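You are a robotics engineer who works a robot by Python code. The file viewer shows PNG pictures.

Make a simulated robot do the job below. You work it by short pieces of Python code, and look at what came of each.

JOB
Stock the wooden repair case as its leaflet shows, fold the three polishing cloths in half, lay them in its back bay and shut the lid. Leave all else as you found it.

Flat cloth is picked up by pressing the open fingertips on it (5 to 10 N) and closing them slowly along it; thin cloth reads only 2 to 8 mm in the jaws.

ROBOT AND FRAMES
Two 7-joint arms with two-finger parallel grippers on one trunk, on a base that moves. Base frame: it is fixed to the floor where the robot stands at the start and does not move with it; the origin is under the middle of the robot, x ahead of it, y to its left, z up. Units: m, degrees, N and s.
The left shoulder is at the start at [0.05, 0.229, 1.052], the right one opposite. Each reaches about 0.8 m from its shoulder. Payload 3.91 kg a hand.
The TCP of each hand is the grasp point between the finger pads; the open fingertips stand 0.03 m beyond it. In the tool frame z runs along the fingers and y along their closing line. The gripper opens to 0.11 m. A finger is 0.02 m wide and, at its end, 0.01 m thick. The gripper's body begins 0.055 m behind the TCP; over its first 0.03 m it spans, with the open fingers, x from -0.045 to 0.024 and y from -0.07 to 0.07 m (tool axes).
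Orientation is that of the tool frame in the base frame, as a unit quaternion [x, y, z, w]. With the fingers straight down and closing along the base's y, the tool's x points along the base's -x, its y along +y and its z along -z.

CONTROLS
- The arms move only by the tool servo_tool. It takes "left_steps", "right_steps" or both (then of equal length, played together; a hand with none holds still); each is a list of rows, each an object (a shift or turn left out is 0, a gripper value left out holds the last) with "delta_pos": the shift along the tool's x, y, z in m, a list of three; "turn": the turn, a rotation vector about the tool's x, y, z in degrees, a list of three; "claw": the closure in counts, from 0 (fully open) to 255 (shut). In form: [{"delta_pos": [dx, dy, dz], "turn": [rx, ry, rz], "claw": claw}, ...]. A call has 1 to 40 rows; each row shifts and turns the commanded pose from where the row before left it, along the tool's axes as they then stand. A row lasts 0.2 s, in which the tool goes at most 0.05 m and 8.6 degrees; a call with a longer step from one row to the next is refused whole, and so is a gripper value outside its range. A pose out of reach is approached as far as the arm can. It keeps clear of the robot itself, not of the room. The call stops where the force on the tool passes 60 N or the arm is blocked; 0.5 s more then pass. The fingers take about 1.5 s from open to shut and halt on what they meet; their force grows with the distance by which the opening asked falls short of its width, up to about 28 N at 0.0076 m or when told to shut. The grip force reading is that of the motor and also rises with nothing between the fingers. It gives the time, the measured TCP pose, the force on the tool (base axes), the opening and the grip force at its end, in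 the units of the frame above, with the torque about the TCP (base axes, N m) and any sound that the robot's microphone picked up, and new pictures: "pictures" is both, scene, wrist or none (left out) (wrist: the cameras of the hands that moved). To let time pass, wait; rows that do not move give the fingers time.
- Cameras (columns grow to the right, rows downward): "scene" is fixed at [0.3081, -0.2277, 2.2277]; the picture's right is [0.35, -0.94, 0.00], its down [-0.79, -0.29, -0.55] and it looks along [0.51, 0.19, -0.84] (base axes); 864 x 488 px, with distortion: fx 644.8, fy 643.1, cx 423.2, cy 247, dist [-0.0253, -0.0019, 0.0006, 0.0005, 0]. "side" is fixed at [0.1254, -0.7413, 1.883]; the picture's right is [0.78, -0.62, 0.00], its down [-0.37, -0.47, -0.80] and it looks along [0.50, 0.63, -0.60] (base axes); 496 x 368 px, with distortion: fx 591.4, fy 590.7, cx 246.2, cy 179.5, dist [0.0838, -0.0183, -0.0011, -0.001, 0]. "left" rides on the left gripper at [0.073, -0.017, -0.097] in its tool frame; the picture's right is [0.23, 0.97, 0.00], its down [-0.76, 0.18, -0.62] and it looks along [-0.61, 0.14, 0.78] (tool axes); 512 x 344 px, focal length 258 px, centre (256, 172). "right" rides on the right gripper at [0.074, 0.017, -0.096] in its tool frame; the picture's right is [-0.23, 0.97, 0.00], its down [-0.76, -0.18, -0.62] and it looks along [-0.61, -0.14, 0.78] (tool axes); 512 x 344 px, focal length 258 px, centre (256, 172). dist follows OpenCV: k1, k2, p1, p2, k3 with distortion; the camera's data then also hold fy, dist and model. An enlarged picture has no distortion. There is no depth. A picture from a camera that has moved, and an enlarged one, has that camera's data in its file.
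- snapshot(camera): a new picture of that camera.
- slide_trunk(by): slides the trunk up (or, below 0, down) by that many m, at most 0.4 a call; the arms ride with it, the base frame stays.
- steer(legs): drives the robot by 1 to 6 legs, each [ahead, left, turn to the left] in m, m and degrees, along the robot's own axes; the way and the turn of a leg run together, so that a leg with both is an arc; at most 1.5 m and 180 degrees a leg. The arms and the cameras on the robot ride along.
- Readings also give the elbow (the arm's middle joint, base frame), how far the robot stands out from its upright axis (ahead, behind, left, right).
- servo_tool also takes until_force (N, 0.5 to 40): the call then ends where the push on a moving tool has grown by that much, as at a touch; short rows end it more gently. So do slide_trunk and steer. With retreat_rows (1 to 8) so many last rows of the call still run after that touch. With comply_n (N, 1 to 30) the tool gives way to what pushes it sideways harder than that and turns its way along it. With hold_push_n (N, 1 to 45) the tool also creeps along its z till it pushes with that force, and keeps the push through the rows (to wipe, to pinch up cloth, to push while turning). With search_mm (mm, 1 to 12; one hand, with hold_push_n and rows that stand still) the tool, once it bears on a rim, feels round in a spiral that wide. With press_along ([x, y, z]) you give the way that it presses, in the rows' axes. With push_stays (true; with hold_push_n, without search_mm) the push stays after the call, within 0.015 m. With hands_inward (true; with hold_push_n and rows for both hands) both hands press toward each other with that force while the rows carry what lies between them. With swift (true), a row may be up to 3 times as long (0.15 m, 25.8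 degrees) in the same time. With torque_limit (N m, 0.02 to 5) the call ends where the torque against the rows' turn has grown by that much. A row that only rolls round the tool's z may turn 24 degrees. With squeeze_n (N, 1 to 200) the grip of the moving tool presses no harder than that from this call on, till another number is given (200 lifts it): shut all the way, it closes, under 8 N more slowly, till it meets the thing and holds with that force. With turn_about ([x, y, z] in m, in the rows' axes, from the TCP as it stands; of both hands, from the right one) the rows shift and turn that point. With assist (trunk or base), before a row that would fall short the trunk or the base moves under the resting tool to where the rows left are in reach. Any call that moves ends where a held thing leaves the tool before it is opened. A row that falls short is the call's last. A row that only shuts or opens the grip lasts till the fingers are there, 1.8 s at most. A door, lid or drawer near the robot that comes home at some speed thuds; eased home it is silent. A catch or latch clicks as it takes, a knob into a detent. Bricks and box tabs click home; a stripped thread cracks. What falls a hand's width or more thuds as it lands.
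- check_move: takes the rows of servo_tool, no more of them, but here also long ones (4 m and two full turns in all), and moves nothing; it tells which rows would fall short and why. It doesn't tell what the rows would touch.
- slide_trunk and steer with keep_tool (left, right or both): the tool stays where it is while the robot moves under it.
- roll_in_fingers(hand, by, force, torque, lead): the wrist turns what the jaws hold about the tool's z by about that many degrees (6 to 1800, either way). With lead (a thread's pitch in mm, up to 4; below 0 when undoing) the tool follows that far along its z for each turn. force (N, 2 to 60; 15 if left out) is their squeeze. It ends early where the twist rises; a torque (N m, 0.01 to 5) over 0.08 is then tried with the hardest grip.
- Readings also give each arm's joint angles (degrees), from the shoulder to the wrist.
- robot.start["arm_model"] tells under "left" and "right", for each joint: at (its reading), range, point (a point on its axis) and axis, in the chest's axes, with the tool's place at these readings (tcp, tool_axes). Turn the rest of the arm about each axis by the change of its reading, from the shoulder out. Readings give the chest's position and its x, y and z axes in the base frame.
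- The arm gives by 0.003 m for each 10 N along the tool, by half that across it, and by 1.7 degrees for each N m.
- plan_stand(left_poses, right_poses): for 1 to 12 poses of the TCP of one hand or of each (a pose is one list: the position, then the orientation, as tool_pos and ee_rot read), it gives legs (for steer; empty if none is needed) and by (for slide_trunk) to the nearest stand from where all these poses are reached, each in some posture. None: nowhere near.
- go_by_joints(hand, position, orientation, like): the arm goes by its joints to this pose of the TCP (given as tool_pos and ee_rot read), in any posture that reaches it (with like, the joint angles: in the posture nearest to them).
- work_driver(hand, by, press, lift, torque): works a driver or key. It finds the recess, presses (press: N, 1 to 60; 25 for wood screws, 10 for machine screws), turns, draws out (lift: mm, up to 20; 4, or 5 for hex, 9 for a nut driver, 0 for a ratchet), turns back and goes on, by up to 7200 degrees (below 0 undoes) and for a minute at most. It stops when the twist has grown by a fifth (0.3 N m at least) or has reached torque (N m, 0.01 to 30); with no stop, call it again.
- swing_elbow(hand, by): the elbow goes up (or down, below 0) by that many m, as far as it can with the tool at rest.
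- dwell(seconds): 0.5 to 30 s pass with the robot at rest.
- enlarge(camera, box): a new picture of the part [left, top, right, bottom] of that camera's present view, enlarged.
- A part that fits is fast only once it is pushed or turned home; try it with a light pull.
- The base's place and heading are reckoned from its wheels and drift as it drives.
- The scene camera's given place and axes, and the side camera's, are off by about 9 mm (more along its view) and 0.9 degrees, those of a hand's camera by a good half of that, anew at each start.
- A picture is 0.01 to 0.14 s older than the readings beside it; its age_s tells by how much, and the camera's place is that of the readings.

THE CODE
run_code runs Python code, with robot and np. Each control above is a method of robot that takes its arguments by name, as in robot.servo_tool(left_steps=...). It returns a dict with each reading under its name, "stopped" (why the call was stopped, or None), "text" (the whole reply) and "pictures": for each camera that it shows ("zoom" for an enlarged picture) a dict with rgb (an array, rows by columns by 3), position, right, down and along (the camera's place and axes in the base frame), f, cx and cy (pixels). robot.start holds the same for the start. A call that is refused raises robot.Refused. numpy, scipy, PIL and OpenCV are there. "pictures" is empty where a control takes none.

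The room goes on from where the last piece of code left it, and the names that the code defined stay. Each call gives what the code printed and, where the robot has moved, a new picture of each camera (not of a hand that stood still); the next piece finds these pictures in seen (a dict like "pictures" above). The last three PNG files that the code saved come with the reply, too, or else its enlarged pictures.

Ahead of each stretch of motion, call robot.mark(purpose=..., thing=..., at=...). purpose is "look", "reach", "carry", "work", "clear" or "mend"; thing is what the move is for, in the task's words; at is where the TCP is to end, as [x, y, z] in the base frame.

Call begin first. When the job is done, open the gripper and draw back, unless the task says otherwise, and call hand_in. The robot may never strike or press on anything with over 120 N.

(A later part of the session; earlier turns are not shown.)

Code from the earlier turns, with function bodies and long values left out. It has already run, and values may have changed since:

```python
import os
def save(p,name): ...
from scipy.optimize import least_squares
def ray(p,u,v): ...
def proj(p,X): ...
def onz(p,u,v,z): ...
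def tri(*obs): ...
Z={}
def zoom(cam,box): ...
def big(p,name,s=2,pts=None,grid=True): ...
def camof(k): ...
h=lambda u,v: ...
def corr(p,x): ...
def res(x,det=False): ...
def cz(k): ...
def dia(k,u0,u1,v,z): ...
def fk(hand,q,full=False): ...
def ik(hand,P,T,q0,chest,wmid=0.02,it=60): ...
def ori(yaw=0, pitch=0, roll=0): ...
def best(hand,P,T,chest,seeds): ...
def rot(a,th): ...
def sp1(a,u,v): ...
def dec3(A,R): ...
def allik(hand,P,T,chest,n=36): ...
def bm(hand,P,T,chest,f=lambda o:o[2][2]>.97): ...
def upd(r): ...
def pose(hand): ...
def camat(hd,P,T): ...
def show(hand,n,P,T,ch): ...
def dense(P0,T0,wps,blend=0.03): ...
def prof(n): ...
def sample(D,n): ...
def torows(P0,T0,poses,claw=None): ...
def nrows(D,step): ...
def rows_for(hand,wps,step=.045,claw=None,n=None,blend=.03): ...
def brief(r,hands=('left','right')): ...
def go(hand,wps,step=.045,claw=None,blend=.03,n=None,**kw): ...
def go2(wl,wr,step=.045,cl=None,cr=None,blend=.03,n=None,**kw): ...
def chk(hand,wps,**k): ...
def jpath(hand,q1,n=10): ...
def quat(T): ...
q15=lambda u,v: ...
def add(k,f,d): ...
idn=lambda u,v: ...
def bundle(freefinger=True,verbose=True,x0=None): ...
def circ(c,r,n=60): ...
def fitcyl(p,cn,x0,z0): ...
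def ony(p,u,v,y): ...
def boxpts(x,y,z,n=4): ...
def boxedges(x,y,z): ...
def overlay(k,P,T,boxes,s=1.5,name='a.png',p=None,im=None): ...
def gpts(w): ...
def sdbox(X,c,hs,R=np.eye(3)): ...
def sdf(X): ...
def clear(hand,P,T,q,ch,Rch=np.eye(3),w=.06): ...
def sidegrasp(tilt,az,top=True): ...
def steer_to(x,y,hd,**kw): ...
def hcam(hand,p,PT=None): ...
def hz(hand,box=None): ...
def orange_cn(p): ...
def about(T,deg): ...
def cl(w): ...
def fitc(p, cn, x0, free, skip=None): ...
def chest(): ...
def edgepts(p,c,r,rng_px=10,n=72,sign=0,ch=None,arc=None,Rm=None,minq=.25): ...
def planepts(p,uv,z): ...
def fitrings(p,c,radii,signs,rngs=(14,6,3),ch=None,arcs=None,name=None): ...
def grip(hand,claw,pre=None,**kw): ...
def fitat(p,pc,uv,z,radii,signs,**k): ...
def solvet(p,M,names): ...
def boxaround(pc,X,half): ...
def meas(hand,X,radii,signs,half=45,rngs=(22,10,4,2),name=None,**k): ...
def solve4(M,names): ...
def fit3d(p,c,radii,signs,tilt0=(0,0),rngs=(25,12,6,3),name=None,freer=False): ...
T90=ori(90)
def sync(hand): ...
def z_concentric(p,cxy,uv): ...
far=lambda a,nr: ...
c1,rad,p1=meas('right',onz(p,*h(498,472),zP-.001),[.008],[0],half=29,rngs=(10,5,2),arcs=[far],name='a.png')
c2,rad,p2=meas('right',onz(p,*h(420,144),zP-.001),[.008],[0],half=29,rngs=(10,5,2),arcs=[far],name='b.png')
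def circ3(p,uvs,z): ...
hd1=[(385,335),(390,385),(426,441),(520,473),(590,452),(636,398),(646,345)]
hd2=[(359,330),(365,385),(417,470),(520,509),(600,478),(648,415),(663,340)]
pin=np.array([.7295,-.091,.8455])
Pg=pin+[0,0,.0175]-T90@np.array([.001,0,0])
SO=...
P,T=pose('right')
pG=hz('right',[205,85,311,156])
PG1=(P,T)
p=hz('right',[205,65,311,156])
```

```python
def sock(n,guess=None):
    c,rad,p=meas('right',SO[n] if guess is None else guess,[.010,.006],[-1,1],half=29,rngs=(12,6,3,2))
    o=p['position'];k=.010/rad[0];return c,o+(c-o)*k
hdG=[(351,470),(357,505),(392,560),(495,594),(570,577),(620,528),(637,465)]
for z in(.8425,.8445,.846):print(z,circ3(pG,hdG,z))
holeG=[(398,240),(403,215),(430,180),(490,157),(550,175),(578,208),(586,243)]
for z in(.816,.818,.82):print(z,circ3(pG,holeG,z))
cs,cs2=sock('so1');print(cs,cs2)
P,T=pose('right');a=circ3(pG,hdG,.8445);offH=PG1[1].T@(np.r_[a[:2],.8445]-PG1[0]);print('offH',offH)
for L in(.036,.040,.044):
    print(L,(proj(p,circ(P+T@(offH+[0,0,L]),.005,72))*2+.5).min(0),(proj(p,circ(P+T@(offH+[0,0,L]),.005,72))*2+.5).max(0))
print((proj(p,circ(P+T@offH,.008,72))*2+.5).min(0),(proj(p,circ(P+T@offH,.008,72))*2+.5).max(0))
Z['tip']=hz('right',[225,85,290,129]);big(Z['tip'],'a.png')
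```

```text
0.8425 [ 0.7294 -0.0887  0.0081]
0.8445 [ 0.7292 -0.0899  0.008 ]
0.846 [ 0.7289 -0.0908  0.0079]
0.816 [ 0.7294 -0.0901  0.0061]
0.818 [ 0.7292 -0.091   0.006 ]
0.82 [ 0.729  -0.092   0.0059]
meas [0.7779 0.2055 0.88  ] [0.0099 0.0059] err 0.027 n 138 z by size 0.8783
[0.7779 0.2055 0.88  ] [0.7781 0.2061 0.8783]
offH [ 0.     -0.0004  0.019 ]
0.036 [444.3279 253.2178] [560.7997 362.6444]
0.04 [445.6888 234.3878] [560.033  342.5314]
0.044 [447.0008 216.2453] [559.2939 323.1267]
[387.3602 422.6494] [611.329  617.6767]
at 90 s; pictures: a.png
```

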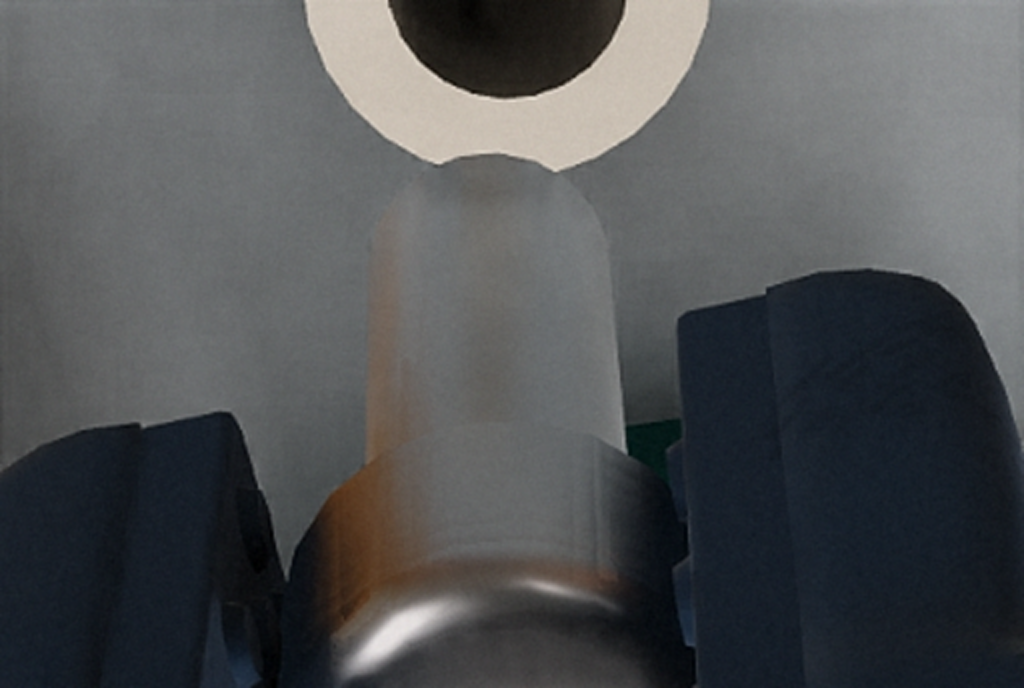

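```python
offTip=np.array([.001,-.0008,.063]);so=np.array([.7780,.2058,.879])
Pt=so-T90@offTip
r=go('right',[(Pt+[0,0,.004],T90)],step=.012)
robot.mark(purpose='work',thing='pin',at=[float(v) for v in Pt-[0,0,.02]])
P,T=pose('right');print(P-Pt)
r=upd(robot.servo_tool(right_steps=torows(P,T,[(Pt+[0,0,z],T90) for z in np.arange(0,-.029,-.004)]),until_force=14));brief(r,('right',))
P,T=pose('right');print(P-Pt);p=hz('right',[205,75,311,156]);big(p,'a.png')
```

```text
t=90.5 stopped=None
 right [0.7782 0.2066 0.9457] q[-0.706, 0.708, 0.001, -0.002] F[-0.1, -0.1, 0.1] w=0.0145 g=17.0 j=[ 96.  28. -99. 112.  92. -82.  -6.]
  right joints allow a turn about the tool's z of: [180.0, -160.0]
[ 0.001  -0.0002  0.0037]
t=92.4 stopped=None
 right [0.7771 0.2071 0.9189] q[0.71, -0.705, 0.001, 0.001] F[0.0, -1.2, 8.9] w=0.0145 g=16.7 j=[  92.   27. -101.  111.   89.  -80.   -6.]
  right joints allow a turn about the tool's z of: [180.0, -160.0]
[-0.0001  0.0003 -0.0231]
at 92 s; pictures: scene, right, side, a.png
```

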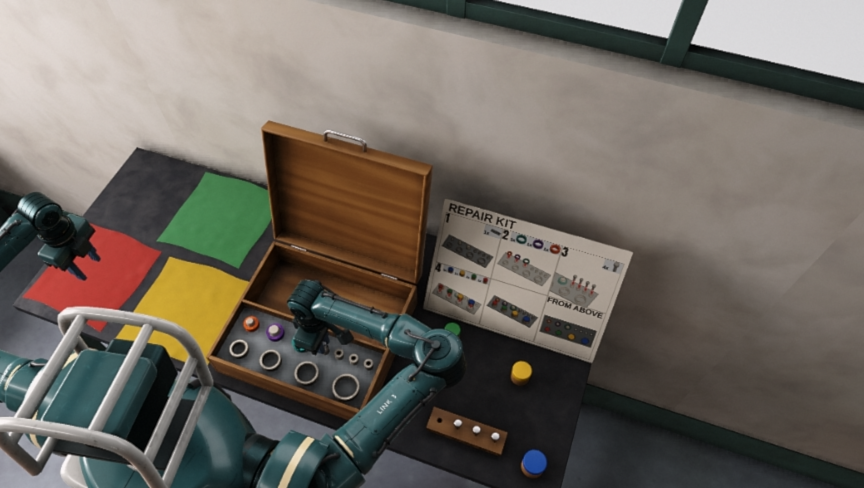

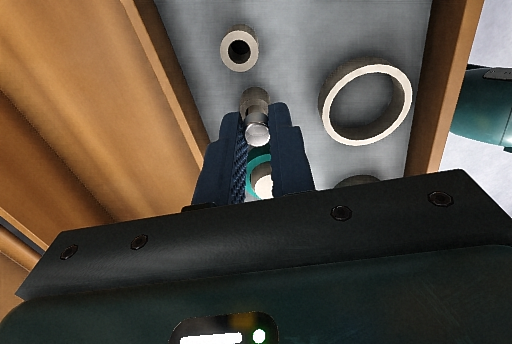

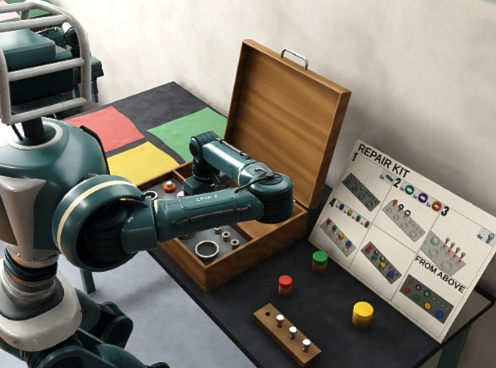

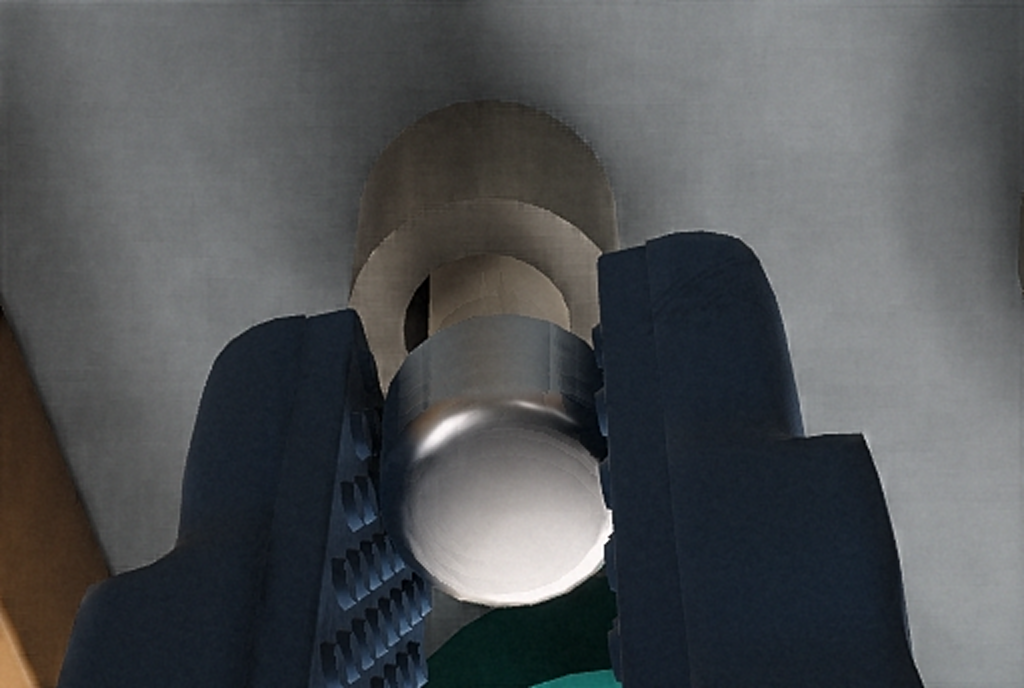

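```python
r=upd(robot.servo_tool(right_steps=[{'delta_pos':[0,0,.0025]}]*2,until_force=20));brief(r,('right',))
p=hz('right',[205,75,311,156]);big(p,'a.png')
```

```text
t=93.3 stopped=None
 right [0.7774 0.2074 0.9161] q[0.71, -0.705, 0.003, -0.001] F[-0.3, -1.3, 15.2] w=0.0149 g=17.5 j=[  92.   27. -101.  111.   88.  -80.   -6.]
  right joints allow a turn about the tool's z of: [180.0, -160.0]
at 93 s; pictures: scene, side, a.png
```

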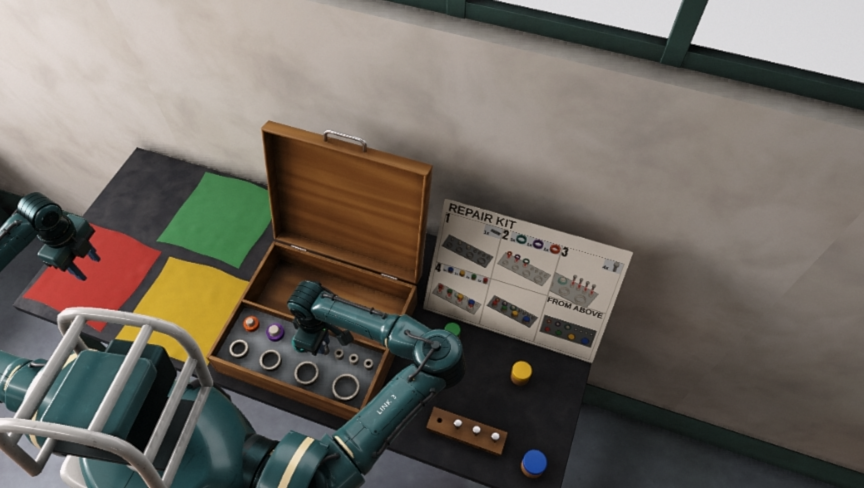

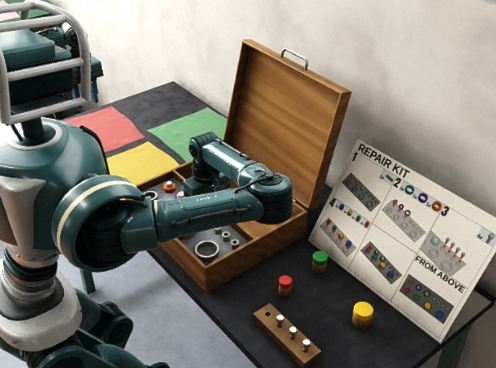

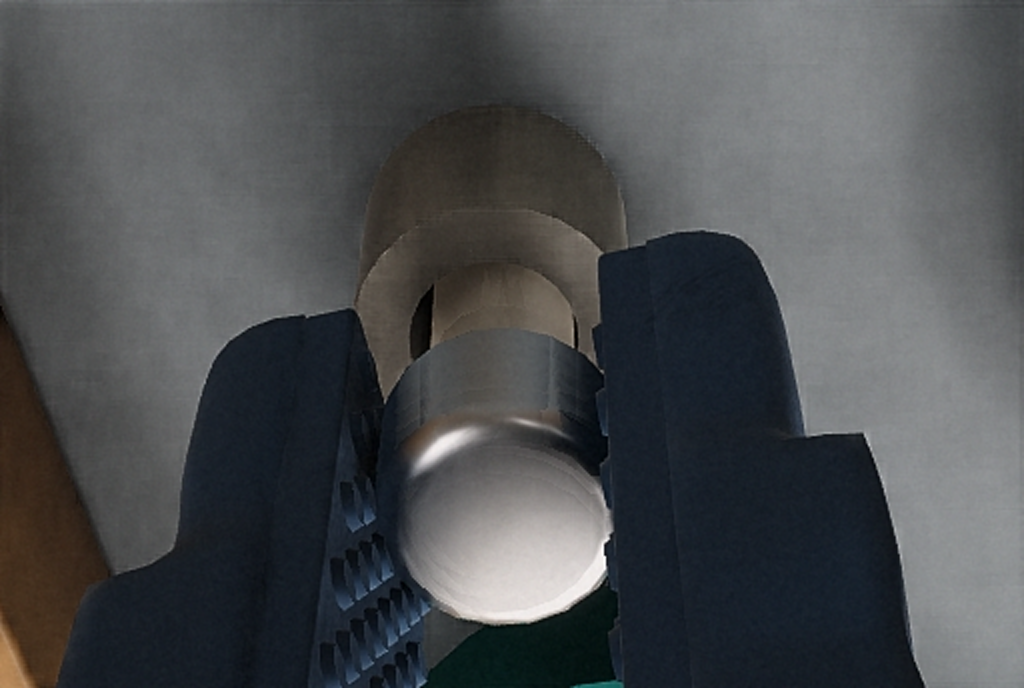

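```python
PINS={2:np.array([.7295,-.1327,.8455]),3:np.array([.7298,-.1747,.8455]),4:np.array([.730,-.2167,.8455])}
def release(unload,w,thing):
    P,T=pose('right');robot.mark(purpose='clear',thing=thing,at=[float(v) for v in P+[0,0,.04]])
    pre=[{'delta_pos':[0,0,-unload]}] if unload else []
    return grip('right',cl(w),pre=pre)
def reach_pin(i):
    pin=PINS[i];Pg=pin+[0,0,.0175];P,T=pose('right')
    robot.mark(purpose='reach',thing='pin',at=[float(v) for v in Pg])
    r=go('right',[(P+[0,-.002,.05],T90),([.745,-.05,.955],T90),(Pg+[0,0,.05],T90),(Pg,T90)],blend=.03,step=.042)
    P,T=pose('right');p=hz('right',[205,85,311,156])
    E=edgepts(p,pin-[0,0,.001],.008,16,n=72,sign=-1,arc=lambda a,nr:nr[1]>.55);Q=planepts(p,E,.8445)[:,:2]
    s=least_squares(lambda c:np.linalg.norm(Q-c,axis=1)-.008,pin[:2],loss='cauchy',f_scale=1e-4,x_scale=.001)
    c=np.r_[s.x,.8445];print('pin',c,'in tool',T.T@(c-P));big(p,'a.png',pts=np.vstack([E,proj(p,circ(c,.008,12))]));return c
M_so2=sock('so2',SO['so2']+[.0006,-.001,0]);print(M_so2)
release(.005,.03,'pin')
cpin=reach_pin(2)
```

```text
meas [0.778  0.1693 0.88  ] [0.0098 0.0058] err 0.015 n 144 z by size 0.8776
(array([0.778 , 0.1693, 0.88  ]), array([0.7783, 0.1698, 0.8776]))
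t=93.9 stopped=None
 right [0.7763 0.2072 0.9139] q[0.71, -0.705, 0.003, -0.001] F[-0.1, 0.0, 0.4] w=0.0307 g=0.1 j=[  92.   27. -101.  111.   88.  -80.   -6.]
  right joints allow a turn about the tool's z of: [180.0, -160.0]
t=97.0 stopped=None
 right [ 0.7294 -0.1334  0.8622] q[0.707, -0.707, -0.004, 0.003] F[-0.3, -0.3, 0.2] w=0.0307 g=0.0 j=[  87.   87. -106.  118.   81.  -73.  -58.]
  right joints allow a turn about the tool's z of: [230.0, -110.0]
pin [ 0.729  -0.1324  0.8445] in tool [-0.001   0.0002  0.0177]
at 97 s; pictures: scene, right, side, a.png
```

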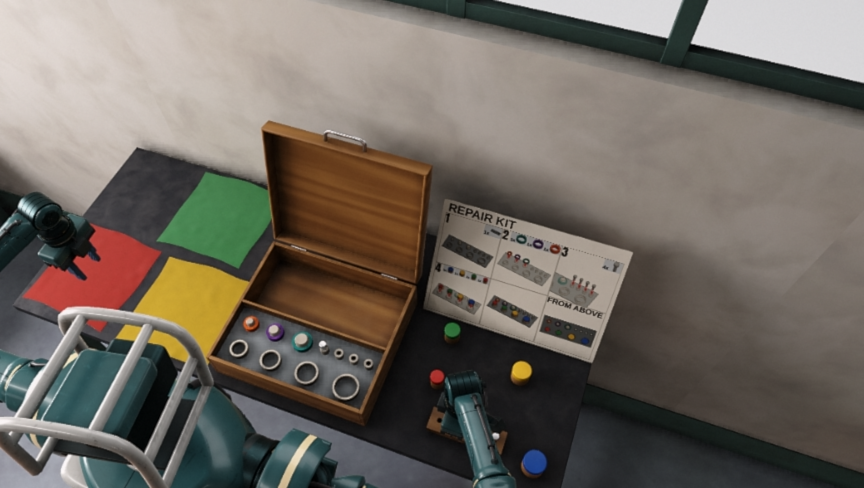

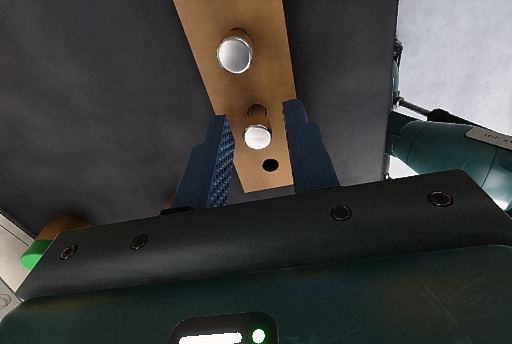

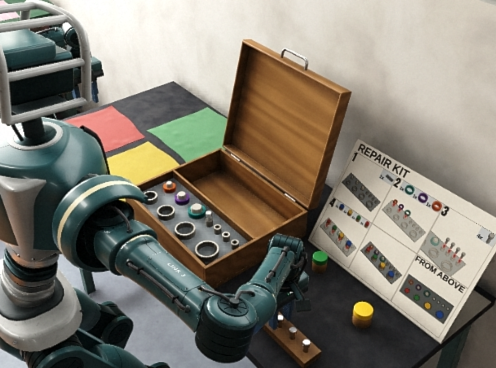

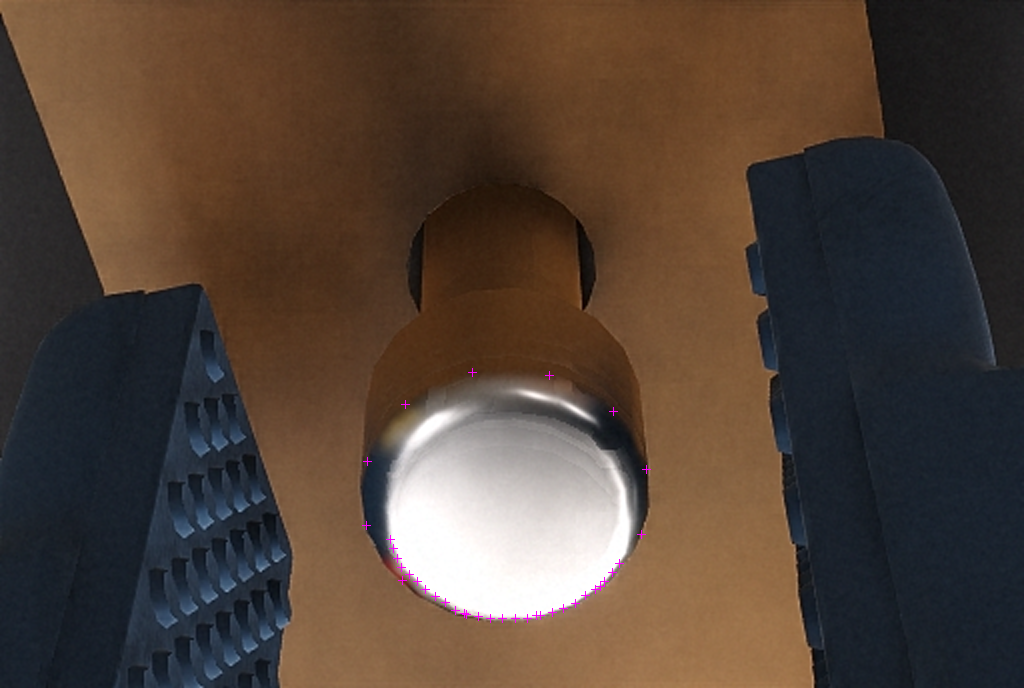

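```python
def carry_pin(c,so):
    P,T=pose('right');o=T.T@(c-P);dy=o[1]+.0005
    pre=[{'delta_pos':[0,float(dy),0],'claw':255}] if abs(dy)>.0009 else []
    r=grip('right',255,pre=pre,squeeze_n=20)
    assert .012<r['right_width']<.018
    P,T=pose('right');o=T.T@(c-P);tip=np.array([o[0]+.001,-.0007,o[2]+.043]);Pt=so-T90@tip
    robot.mark(purpose='carry',thing='pin',at=[float(v) for v in Pt-[0,0,.02]])
    r=go('right',[(P+[0,0,.075],T90),([.765,.02,.985],T90),(Pt+[0,0,.045],T90),(Pt+[0,0,.014],T90)],blend=.028,step=.042)
    P,T=pose('right');pc=hz('right');p=hz('right',[205,65,311,156])
    cs,rad,e,n=fitrings(p,so,[.010,.006],[-1,1],rngs=(12,6,3,2),arcs=[lambda a,nr:nr[1]<.45,lambda a,nr:nr[1]<.2])
    print('socket',cs,rad,e,n,'tip',P+T@tip)
    big(p,'a.png',pts=np.vstack([proj(p,circ(cs,rad[0],20)),proj(p,circ(P+T@(tip-[0,0,.002]),.005,16)),proj(p,circ(P+T@(tip-[.001,0,.043]),.008,16))]))
    return tip,cs
tip,cs=carry_pin(cpin,np.array([.7781,.1698,.8787]))
```

```text
t=98.3 stopped=None
 right [ 0.7287 -0.1323  0.8623] q[0.707, -0.707, -0.002, 0.0] F[-0.1, -0.3, 0.4] w=0.0145 g=16.7 j=[  86.   87. -106.  118.   81.  -73.  -58.]
  right joints allow a turn about the tool's z of: [230.0, -110.0]
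t=101.2 stopped=None
 right [0.7788 0.1707 0.9535] q[-0.706, 0.708, 0.001, -0.001] F[-0.2, -0.3, 0.0] w=0.0145 g=17.0 j=[ 97.  35. -99. 115.  93. -83. -10.]
  right joints allow a turn about the tool's z of: [180.0, -160.0]
socket [0.7783 0.1692 0.8787] [0.0099 0.0058] 0.038 86 tip [0.7793 0.1696 0.8927]
at 101 s; pictures: scene, right, side, a.png
```

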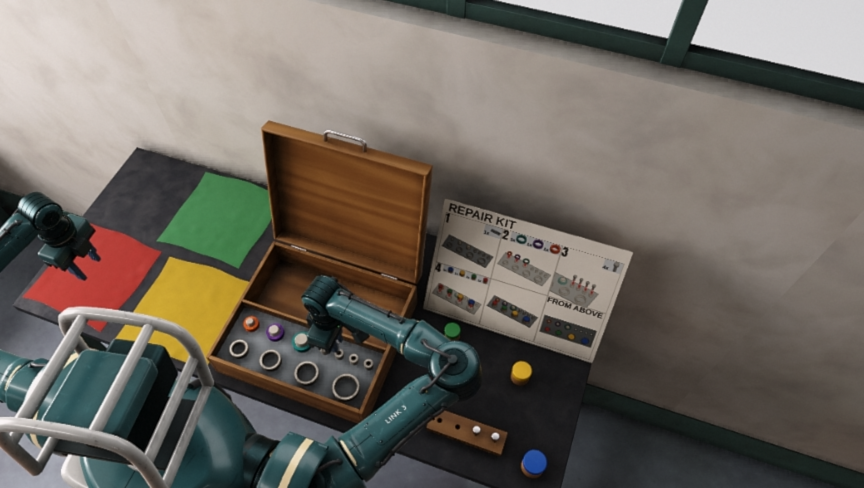

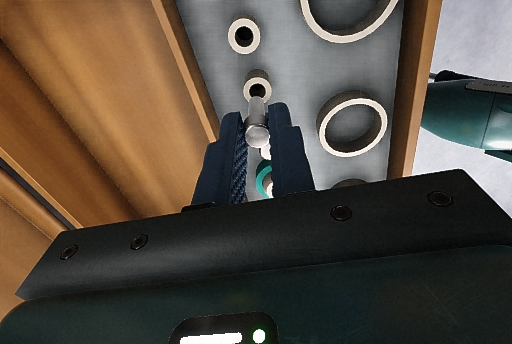

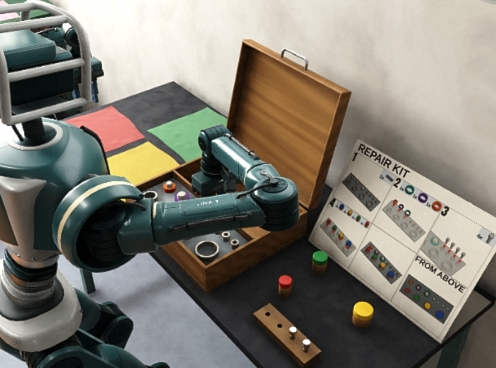

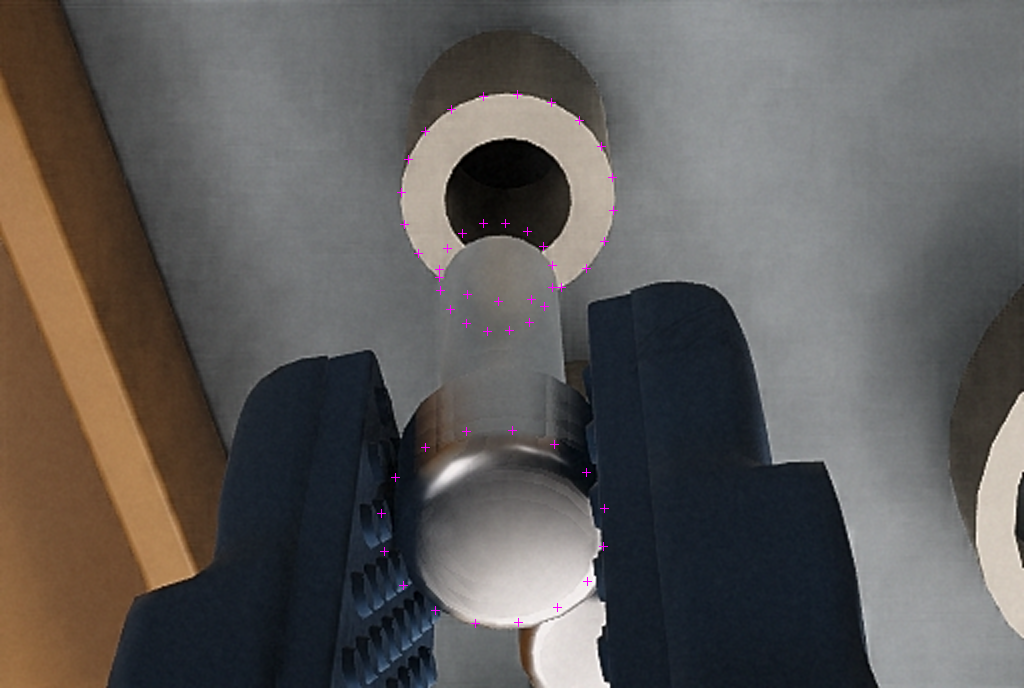

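```python
def insert_pin(tip,cs):
    Pt=cs-T90@(tip+[-.0005,.0002,0]);P,T=pose('right')
    robot.mark(purpose='work',thing='pin',at=[float(v) for v in Pt-[0,0,.022]])
    r=upd(robot.servo_tool(right_steps=torows(P,T,[(Pt+[0,0,z],T90) for z in np.arange(.009,-.028,-.0045)]),until_force=7));brief(r,('right',))
    P,T=pose('right');print('depth',P-Pt);p=hz('right',[205,75,311,156]);big(p,'b.png');return (Pt-P)[2],r
d,r=insert_pin(tip,cs)
```

```text
t=103.7 stopped=stopped in row 9 (right hand): the force on the tool changed by as much as was asked; the commanded pose now lies on the row's line, as far along as the tool got
 right [0.7782 0.1694 0.9178] q[-0.707, 0.707, 0.001, -0.001] F[-0.3, -0.3, 1.1] w=0.0145 g=16.6 j=[  94.   34. -102.  114.   88.  -79.   -9.]
  right joints allow a turn about the tool's z of: [180.0, -160.0]
  stopped in row 9 (right hand): the force on the tool changed by as much as was asked; the commanded pose now lies on the row's line, as far along as the tool got
depth [ 0.0004 -0.0004 -0.0217]
at 104 s; pictures: scene, right, side, b.png
```

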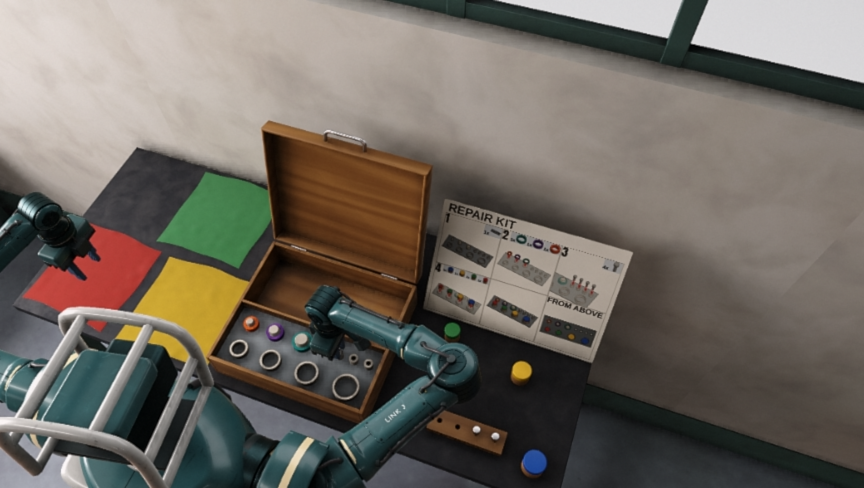

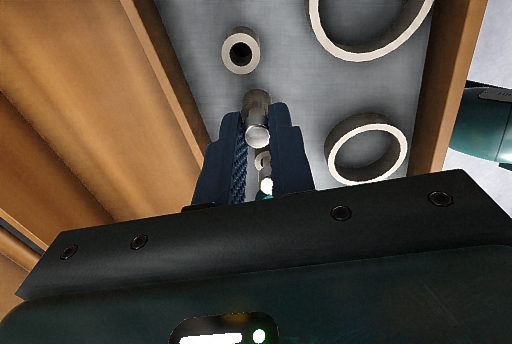

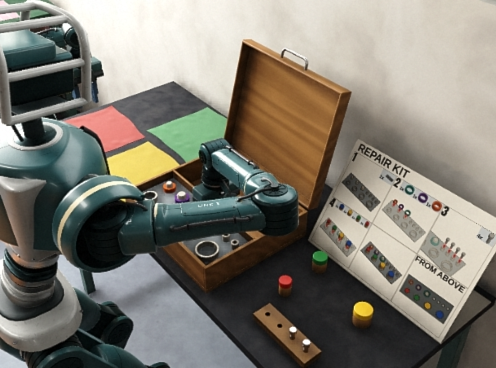

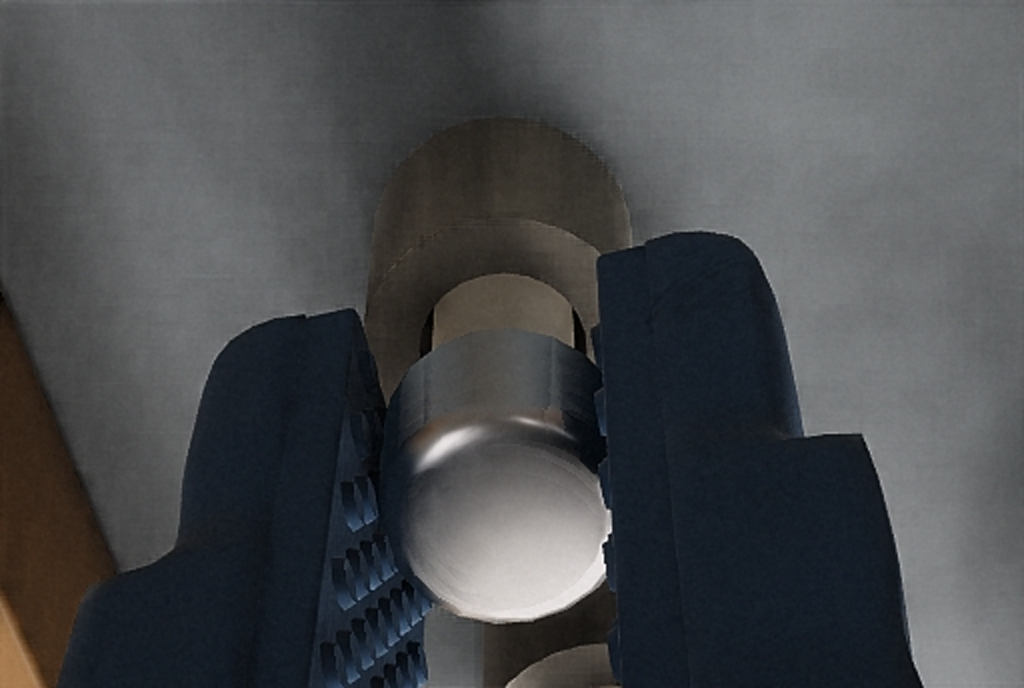

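```python
s3=sock('so3',np.array([.7783,.1338,.8787]));print(s3)
release(0,.03,'pin')
cpin=reach_pin(3)
P,T=pose('right');o=T.T@(cpin-P)
assert abs(o[0])<.004 and abs(o[1])<.004
os.rename('a.png','c.png')
tip,cs=carry_pin(cpin,np.array([s3[0][0],s3[0][1],.8787]))
```

```text
meas [0.7784 0.1334 0.8787] [0.01   0.0059] err 0.017 n 144 z by size 0.878
(array([0.7784, 0.1334, 0.8787]), array([0.7785, 0.1335, 0.878 ]))
t=104.3 stopped=None
 right [0.7772 0.1691 0.9178] q[-0.706, 0.708, 0.001, -0.001] F[-0.3, -0.2, 0.2] w=0.0307 g=0.1 j=[  94.   34. -102.  115.   88.  -79.   -9.]
  right joints allow a turn about the tool's z of: [180.0, -160.0]
t=107.4 stopped=None
 right [ 0.7318 -0.1757  0.862 ] q[0.708, -0.706, -0.001, -0.002] F[-0.3, 0.0, 0.4] w=0.0307 g=0.1 j=[  86.   90. -105.  112.   83.  -72.  -67.]
  right joints allow a turn about the tool's z of: [230.0, -100.0]
pin [ 0.7293 -0.1748  0.8445] in tool [-0.0009  0.0025  0.0175]
t=108.3 stopped=None
 right [ 0.7285 -0.1752  0.8622] q[0.708, -0.706, 0.001, -0.002] F[-0.4, -0.4, 0.5] w=0.0149 g=15.0 j=[  86.   91. -105.  113.   82.  -72.  -66.]
  right joints allow a turn about the tool's z of: [230.0, -100.0]
t=111.1 stopped=None
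 right [0.778  0.1345 0.9524] q[-0.707, 0.708, 0.0, 0.001] F[-0.4, -0.1, 0.1] w=0.0145 g=17.0 j=[  97.   41. -100.  118.   92.  -83.  -14.]
  right joints allow a turn about the tool's z of: [180.0, -150.0]
socket [0.7787 0.133  0.8787] [0.01   0.0059] 0.028 86 tip [0.7788 0.134  0.8917]
at 111 s; pictures: scene, right, side, c.png, a.png
```

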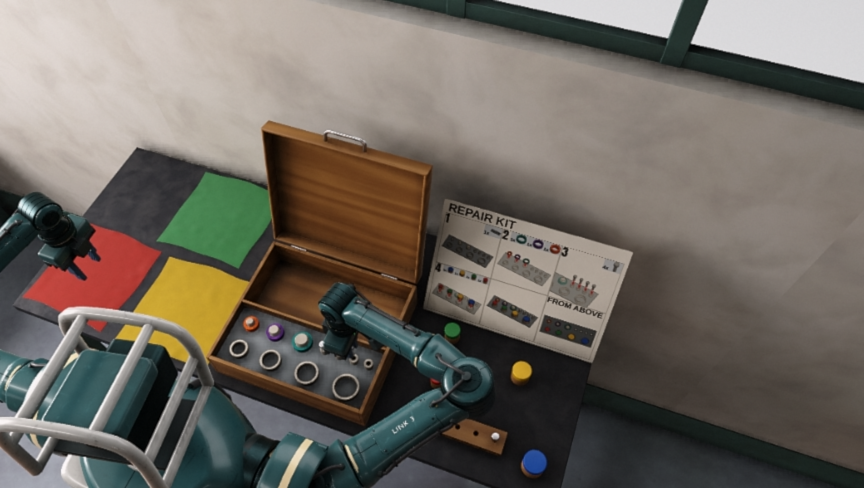

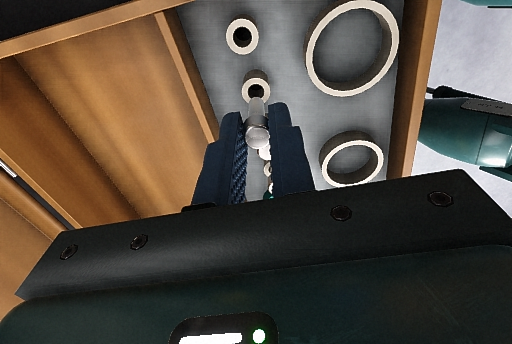

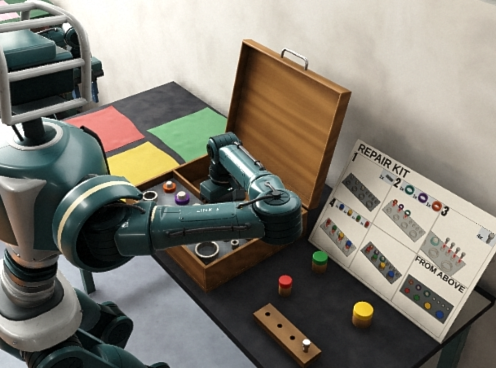

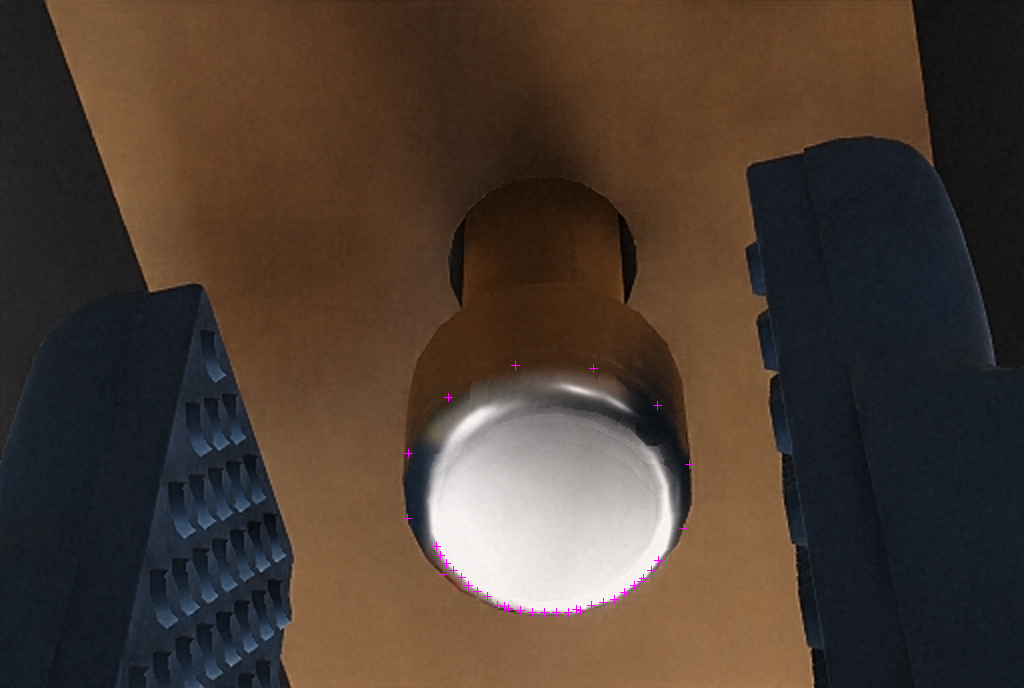

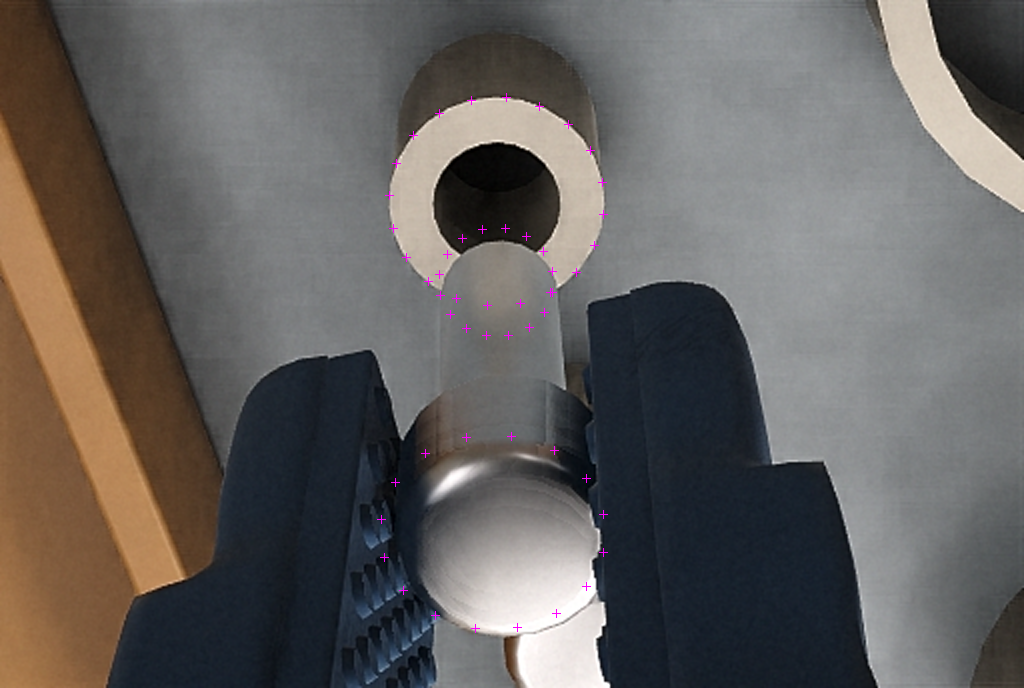

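```python
d,r=insert_pin(tip,cs)
assert d>.019
s4=sock('so4',np.array([.7787,.0975,.8787]));print(s4)
release(0,.03,'pin')
PINS[4]=np.array([.7285,-.2163,.8455])
cpin=reach_pin(4)
P,T=pose('right');o=T.T@(cpin-P)
assert abs(o[0])<.004 and abs(o[1])<.004
os.rename('a.png','c.png')
tip,cs=carry_pin(cpin,np.array([s4[0][0],s4[0][1],.8787]))
```

```text
t=113.7 stopped=stopped in row 9 (right hand): the force on the tool changed by as much as was asked; the commanded pose now lies on the row's line, as far along as the tool got
 right [0.7785 0.1328 0.9169] q[-0.707, 0.707, 0.001, -0.002] F[-0.1, -0.1, 1.2] w=0.0145 g=16.7 j=[  93.   41. -102.  117.   88.  -80.  -14.]
  right joints allow a turn about the tool's z of: [180.0, -150.0]
  stopped in row 9 (right hand): the force on the tool changed by as much as was asked; the commanded pose now lies on the row's line, as far along as the tool got
depth [ 0.0003 -0.0002 -0.0225]
meas [0.7787 0.097  0.8787] [0.01   0.0059] err 0.021 n 144 z by size 0.8781
(array([0.7787, 0.097 , 0.8787]), array([0.7788, 0.0972, 0.8781]))
t=114.2 stopped=None
 right [0.7775 0.1324 0.917 ] q[-0.707, 0.707, 0.001, -0.002] F[-0.4, 0.1, 0.5] w=0.0307 g=0.1 j=[  93.   41. -102.  117.   88.  -80.  -14.]
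  right joints allow a turn about the tool's z of: [180.0, -150.0]
t=117.3 stopped=None
 right [ 0.729  -0.2172  0.8623] q[0.708, -0.706, 0.0, -0.001] F[-0.4, 0.1, 0.4] w=0.0307 g=0.1 j=[  86.   93. -105.  107.   85.  -72.  -75.]
  right joints allow a turn about the tool's z of: [240.0, -90.0]
pin [ 0.7284 -0.2169  0.8445] in tool [-0.0003  0.0006  0.0178]
t=118.1 stopped=None
 right [ 0.7288 -0.2162  0.8626] q[0.708, -0.706, 0.001, -0.002] F[-0.5, -0.2, 0.6] w=0.0149 g=15.7 j=[  86.   93. -105.  107.   85.  -72.  -75.]
  right joints allow a turn about the tool's z of: [240.0, -90.0]
t=121.1 stopped=None
 right [0.778  0.0992 0.9535] q[-0.706, 0.708, 0.0, -0.001] F[-0.3, -0.2, 0.0] w=0.0145 g=16.6 j=[  97.   48. -100.  120.   92.  -84.  -18.]
  right joints allow a turn about the tool's z of: [190.0, -150.0]
socket [0.7789 0.0961 0.8787] [0.0099 0.0058] 0.039 86 tip [0.7786 0.0974 0.8924]
at 121 s; pictures: scene, right, side, b.png, c.png, a.png
```

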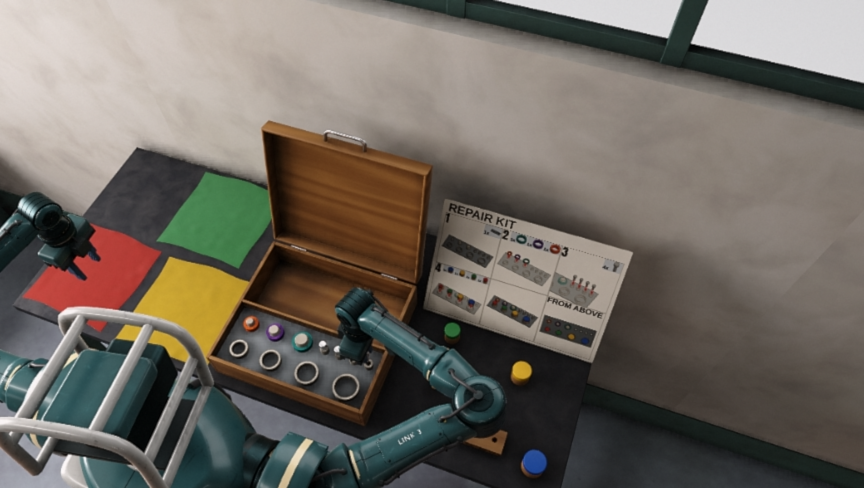

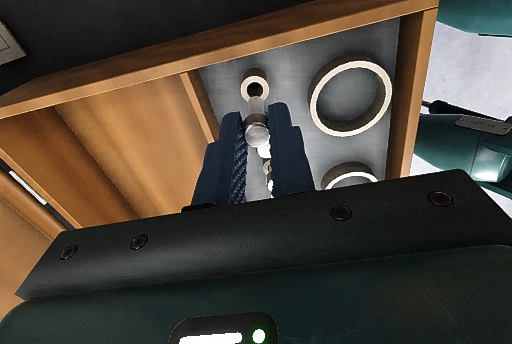

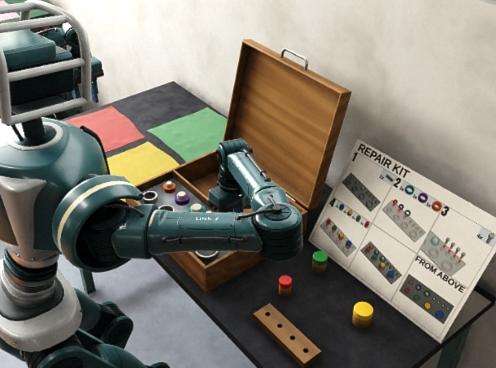

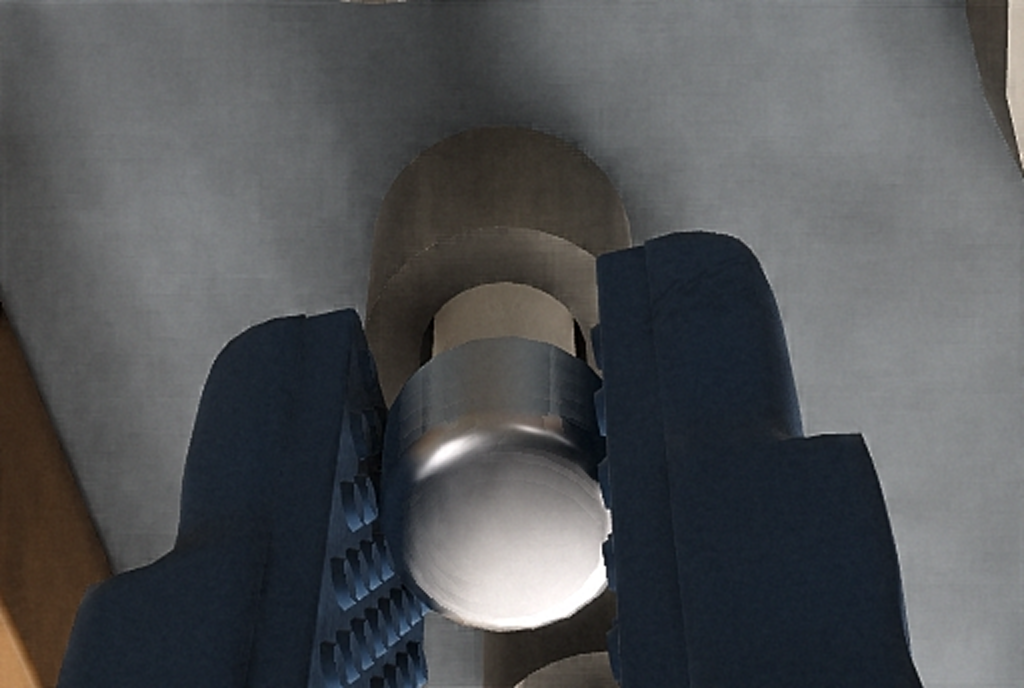

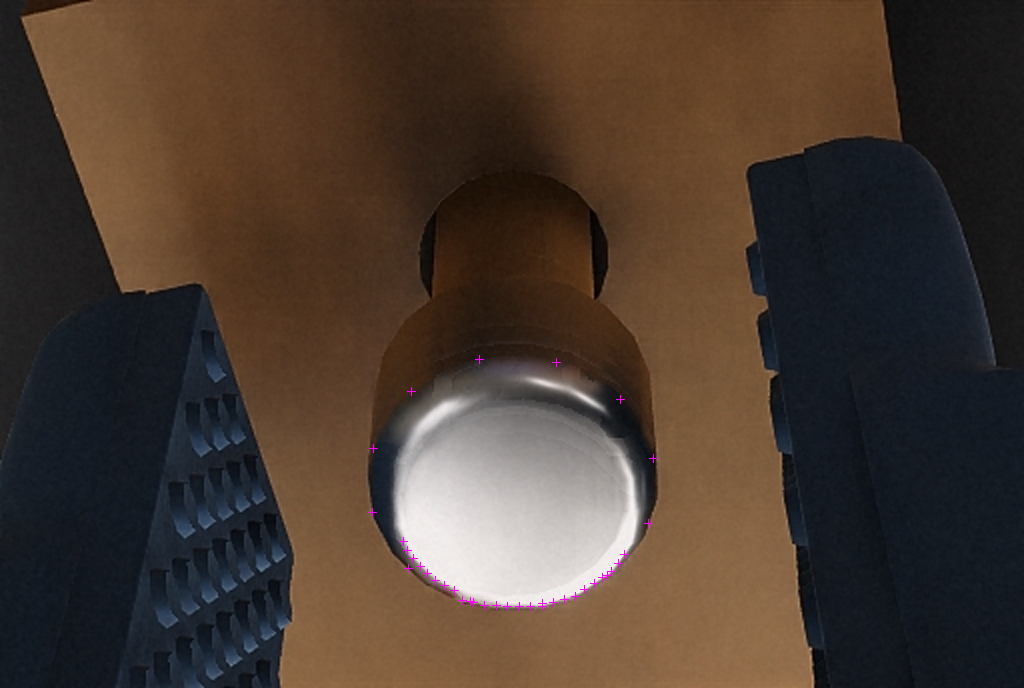

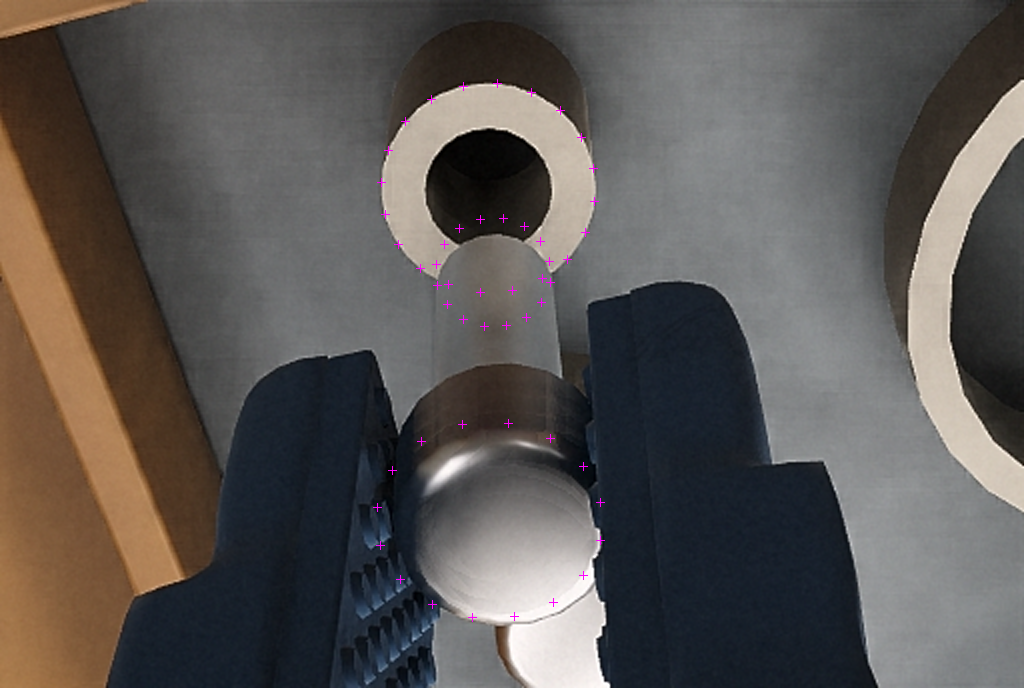

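```python
d,r=insert_pin(tip,cs)
assert d>.019
release(0,.03,'pin')
JAR=dict(red=(np.array([.815,-.0545,.841]),.015),green=(np.array([.9355,-.049,.841]),.018),yellow=(np.array([.8935,-.229,.841]),.021),blue=(np.array([.7075,-.310,.841]),.024))
def reach_jar(n,via):
    c,rj=JAR[n];Pg=c+[0,0,.016];P,T=pose('right')
    robot.mark(purpose='reach',thing=n+' jar',at=[float(v) for v in Pg])
    rows=rows_for('right',[(P+[0,-.002,.05],T90)]+[(v,T90) for v in via]+[(Pg+[0,0,.055],T90),(Pg,T90)],blend=.03,step=.042)
    for d in rows[2:]: d['claw']=cl(2*rj+.022)
    r=upd(robot.servo_tool(right_steps=rows));brief(r,('right',))
    p=hz('right',[160,65,360,199]);big(p,'a.png',pts=np.vstack([proj(p,circ(c,rj,24)),proj(p,circ([c[0],c[1],.7995],rj,24))]));return p
pJ=reach_jar('red',[[.805,0.0,.955]])
```

```text
t=123.7 stopped=stopped in row 9 (right hand): the force on the tool changed by as much as was asked; the commanded pose now lies on the row's line, as far along as the tool got
 right [0.7787 0.0972 0.9172] q[-0.707, 0.707, -0.001, -0.001] F[-0.1, -0.1, 0.6] w=0.0145 g=17.0 j=[  93.   48. -102.  119.   87.  -81.  -18.]
  right joints allow a turn about the tool's z of: [190.0, -150.0]
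  stopped in row 9 (right hand): the force on the tool changed by as much as was asked; the commanded pose now lies on the row's line, as far along as the tool got
depth [ 0.0003 -0.0001 -0.0226]
t=124.2 stopped=None
 right [0.7786 0.0971 0.9171] q[-0.707, 0.707, -0.001, -0.002] F[-0.1, -0.2, 0.2] w=0.0307 g=0.0 j=[  92.   48. -102.  119.   87.  -81.  -18.]
  right joints allow a turn about the tool's z of: [190.0, -150.0]
t=126.5 stopped=None
 right [ 0.8157 -0.0545  0.856 ] q[0.708, -0.707, -0.001, -0.002] F[-0.1, -0.1, 0.4] w=0.0525 g=0.1 j=[  86.   65. -105.  106.   83.  -73.  -48.]
  right joints allow a turn about the tool's z of: [220.0, -120.0]
at 127 s; pictures: scene, right, side, b.png, a.png
```

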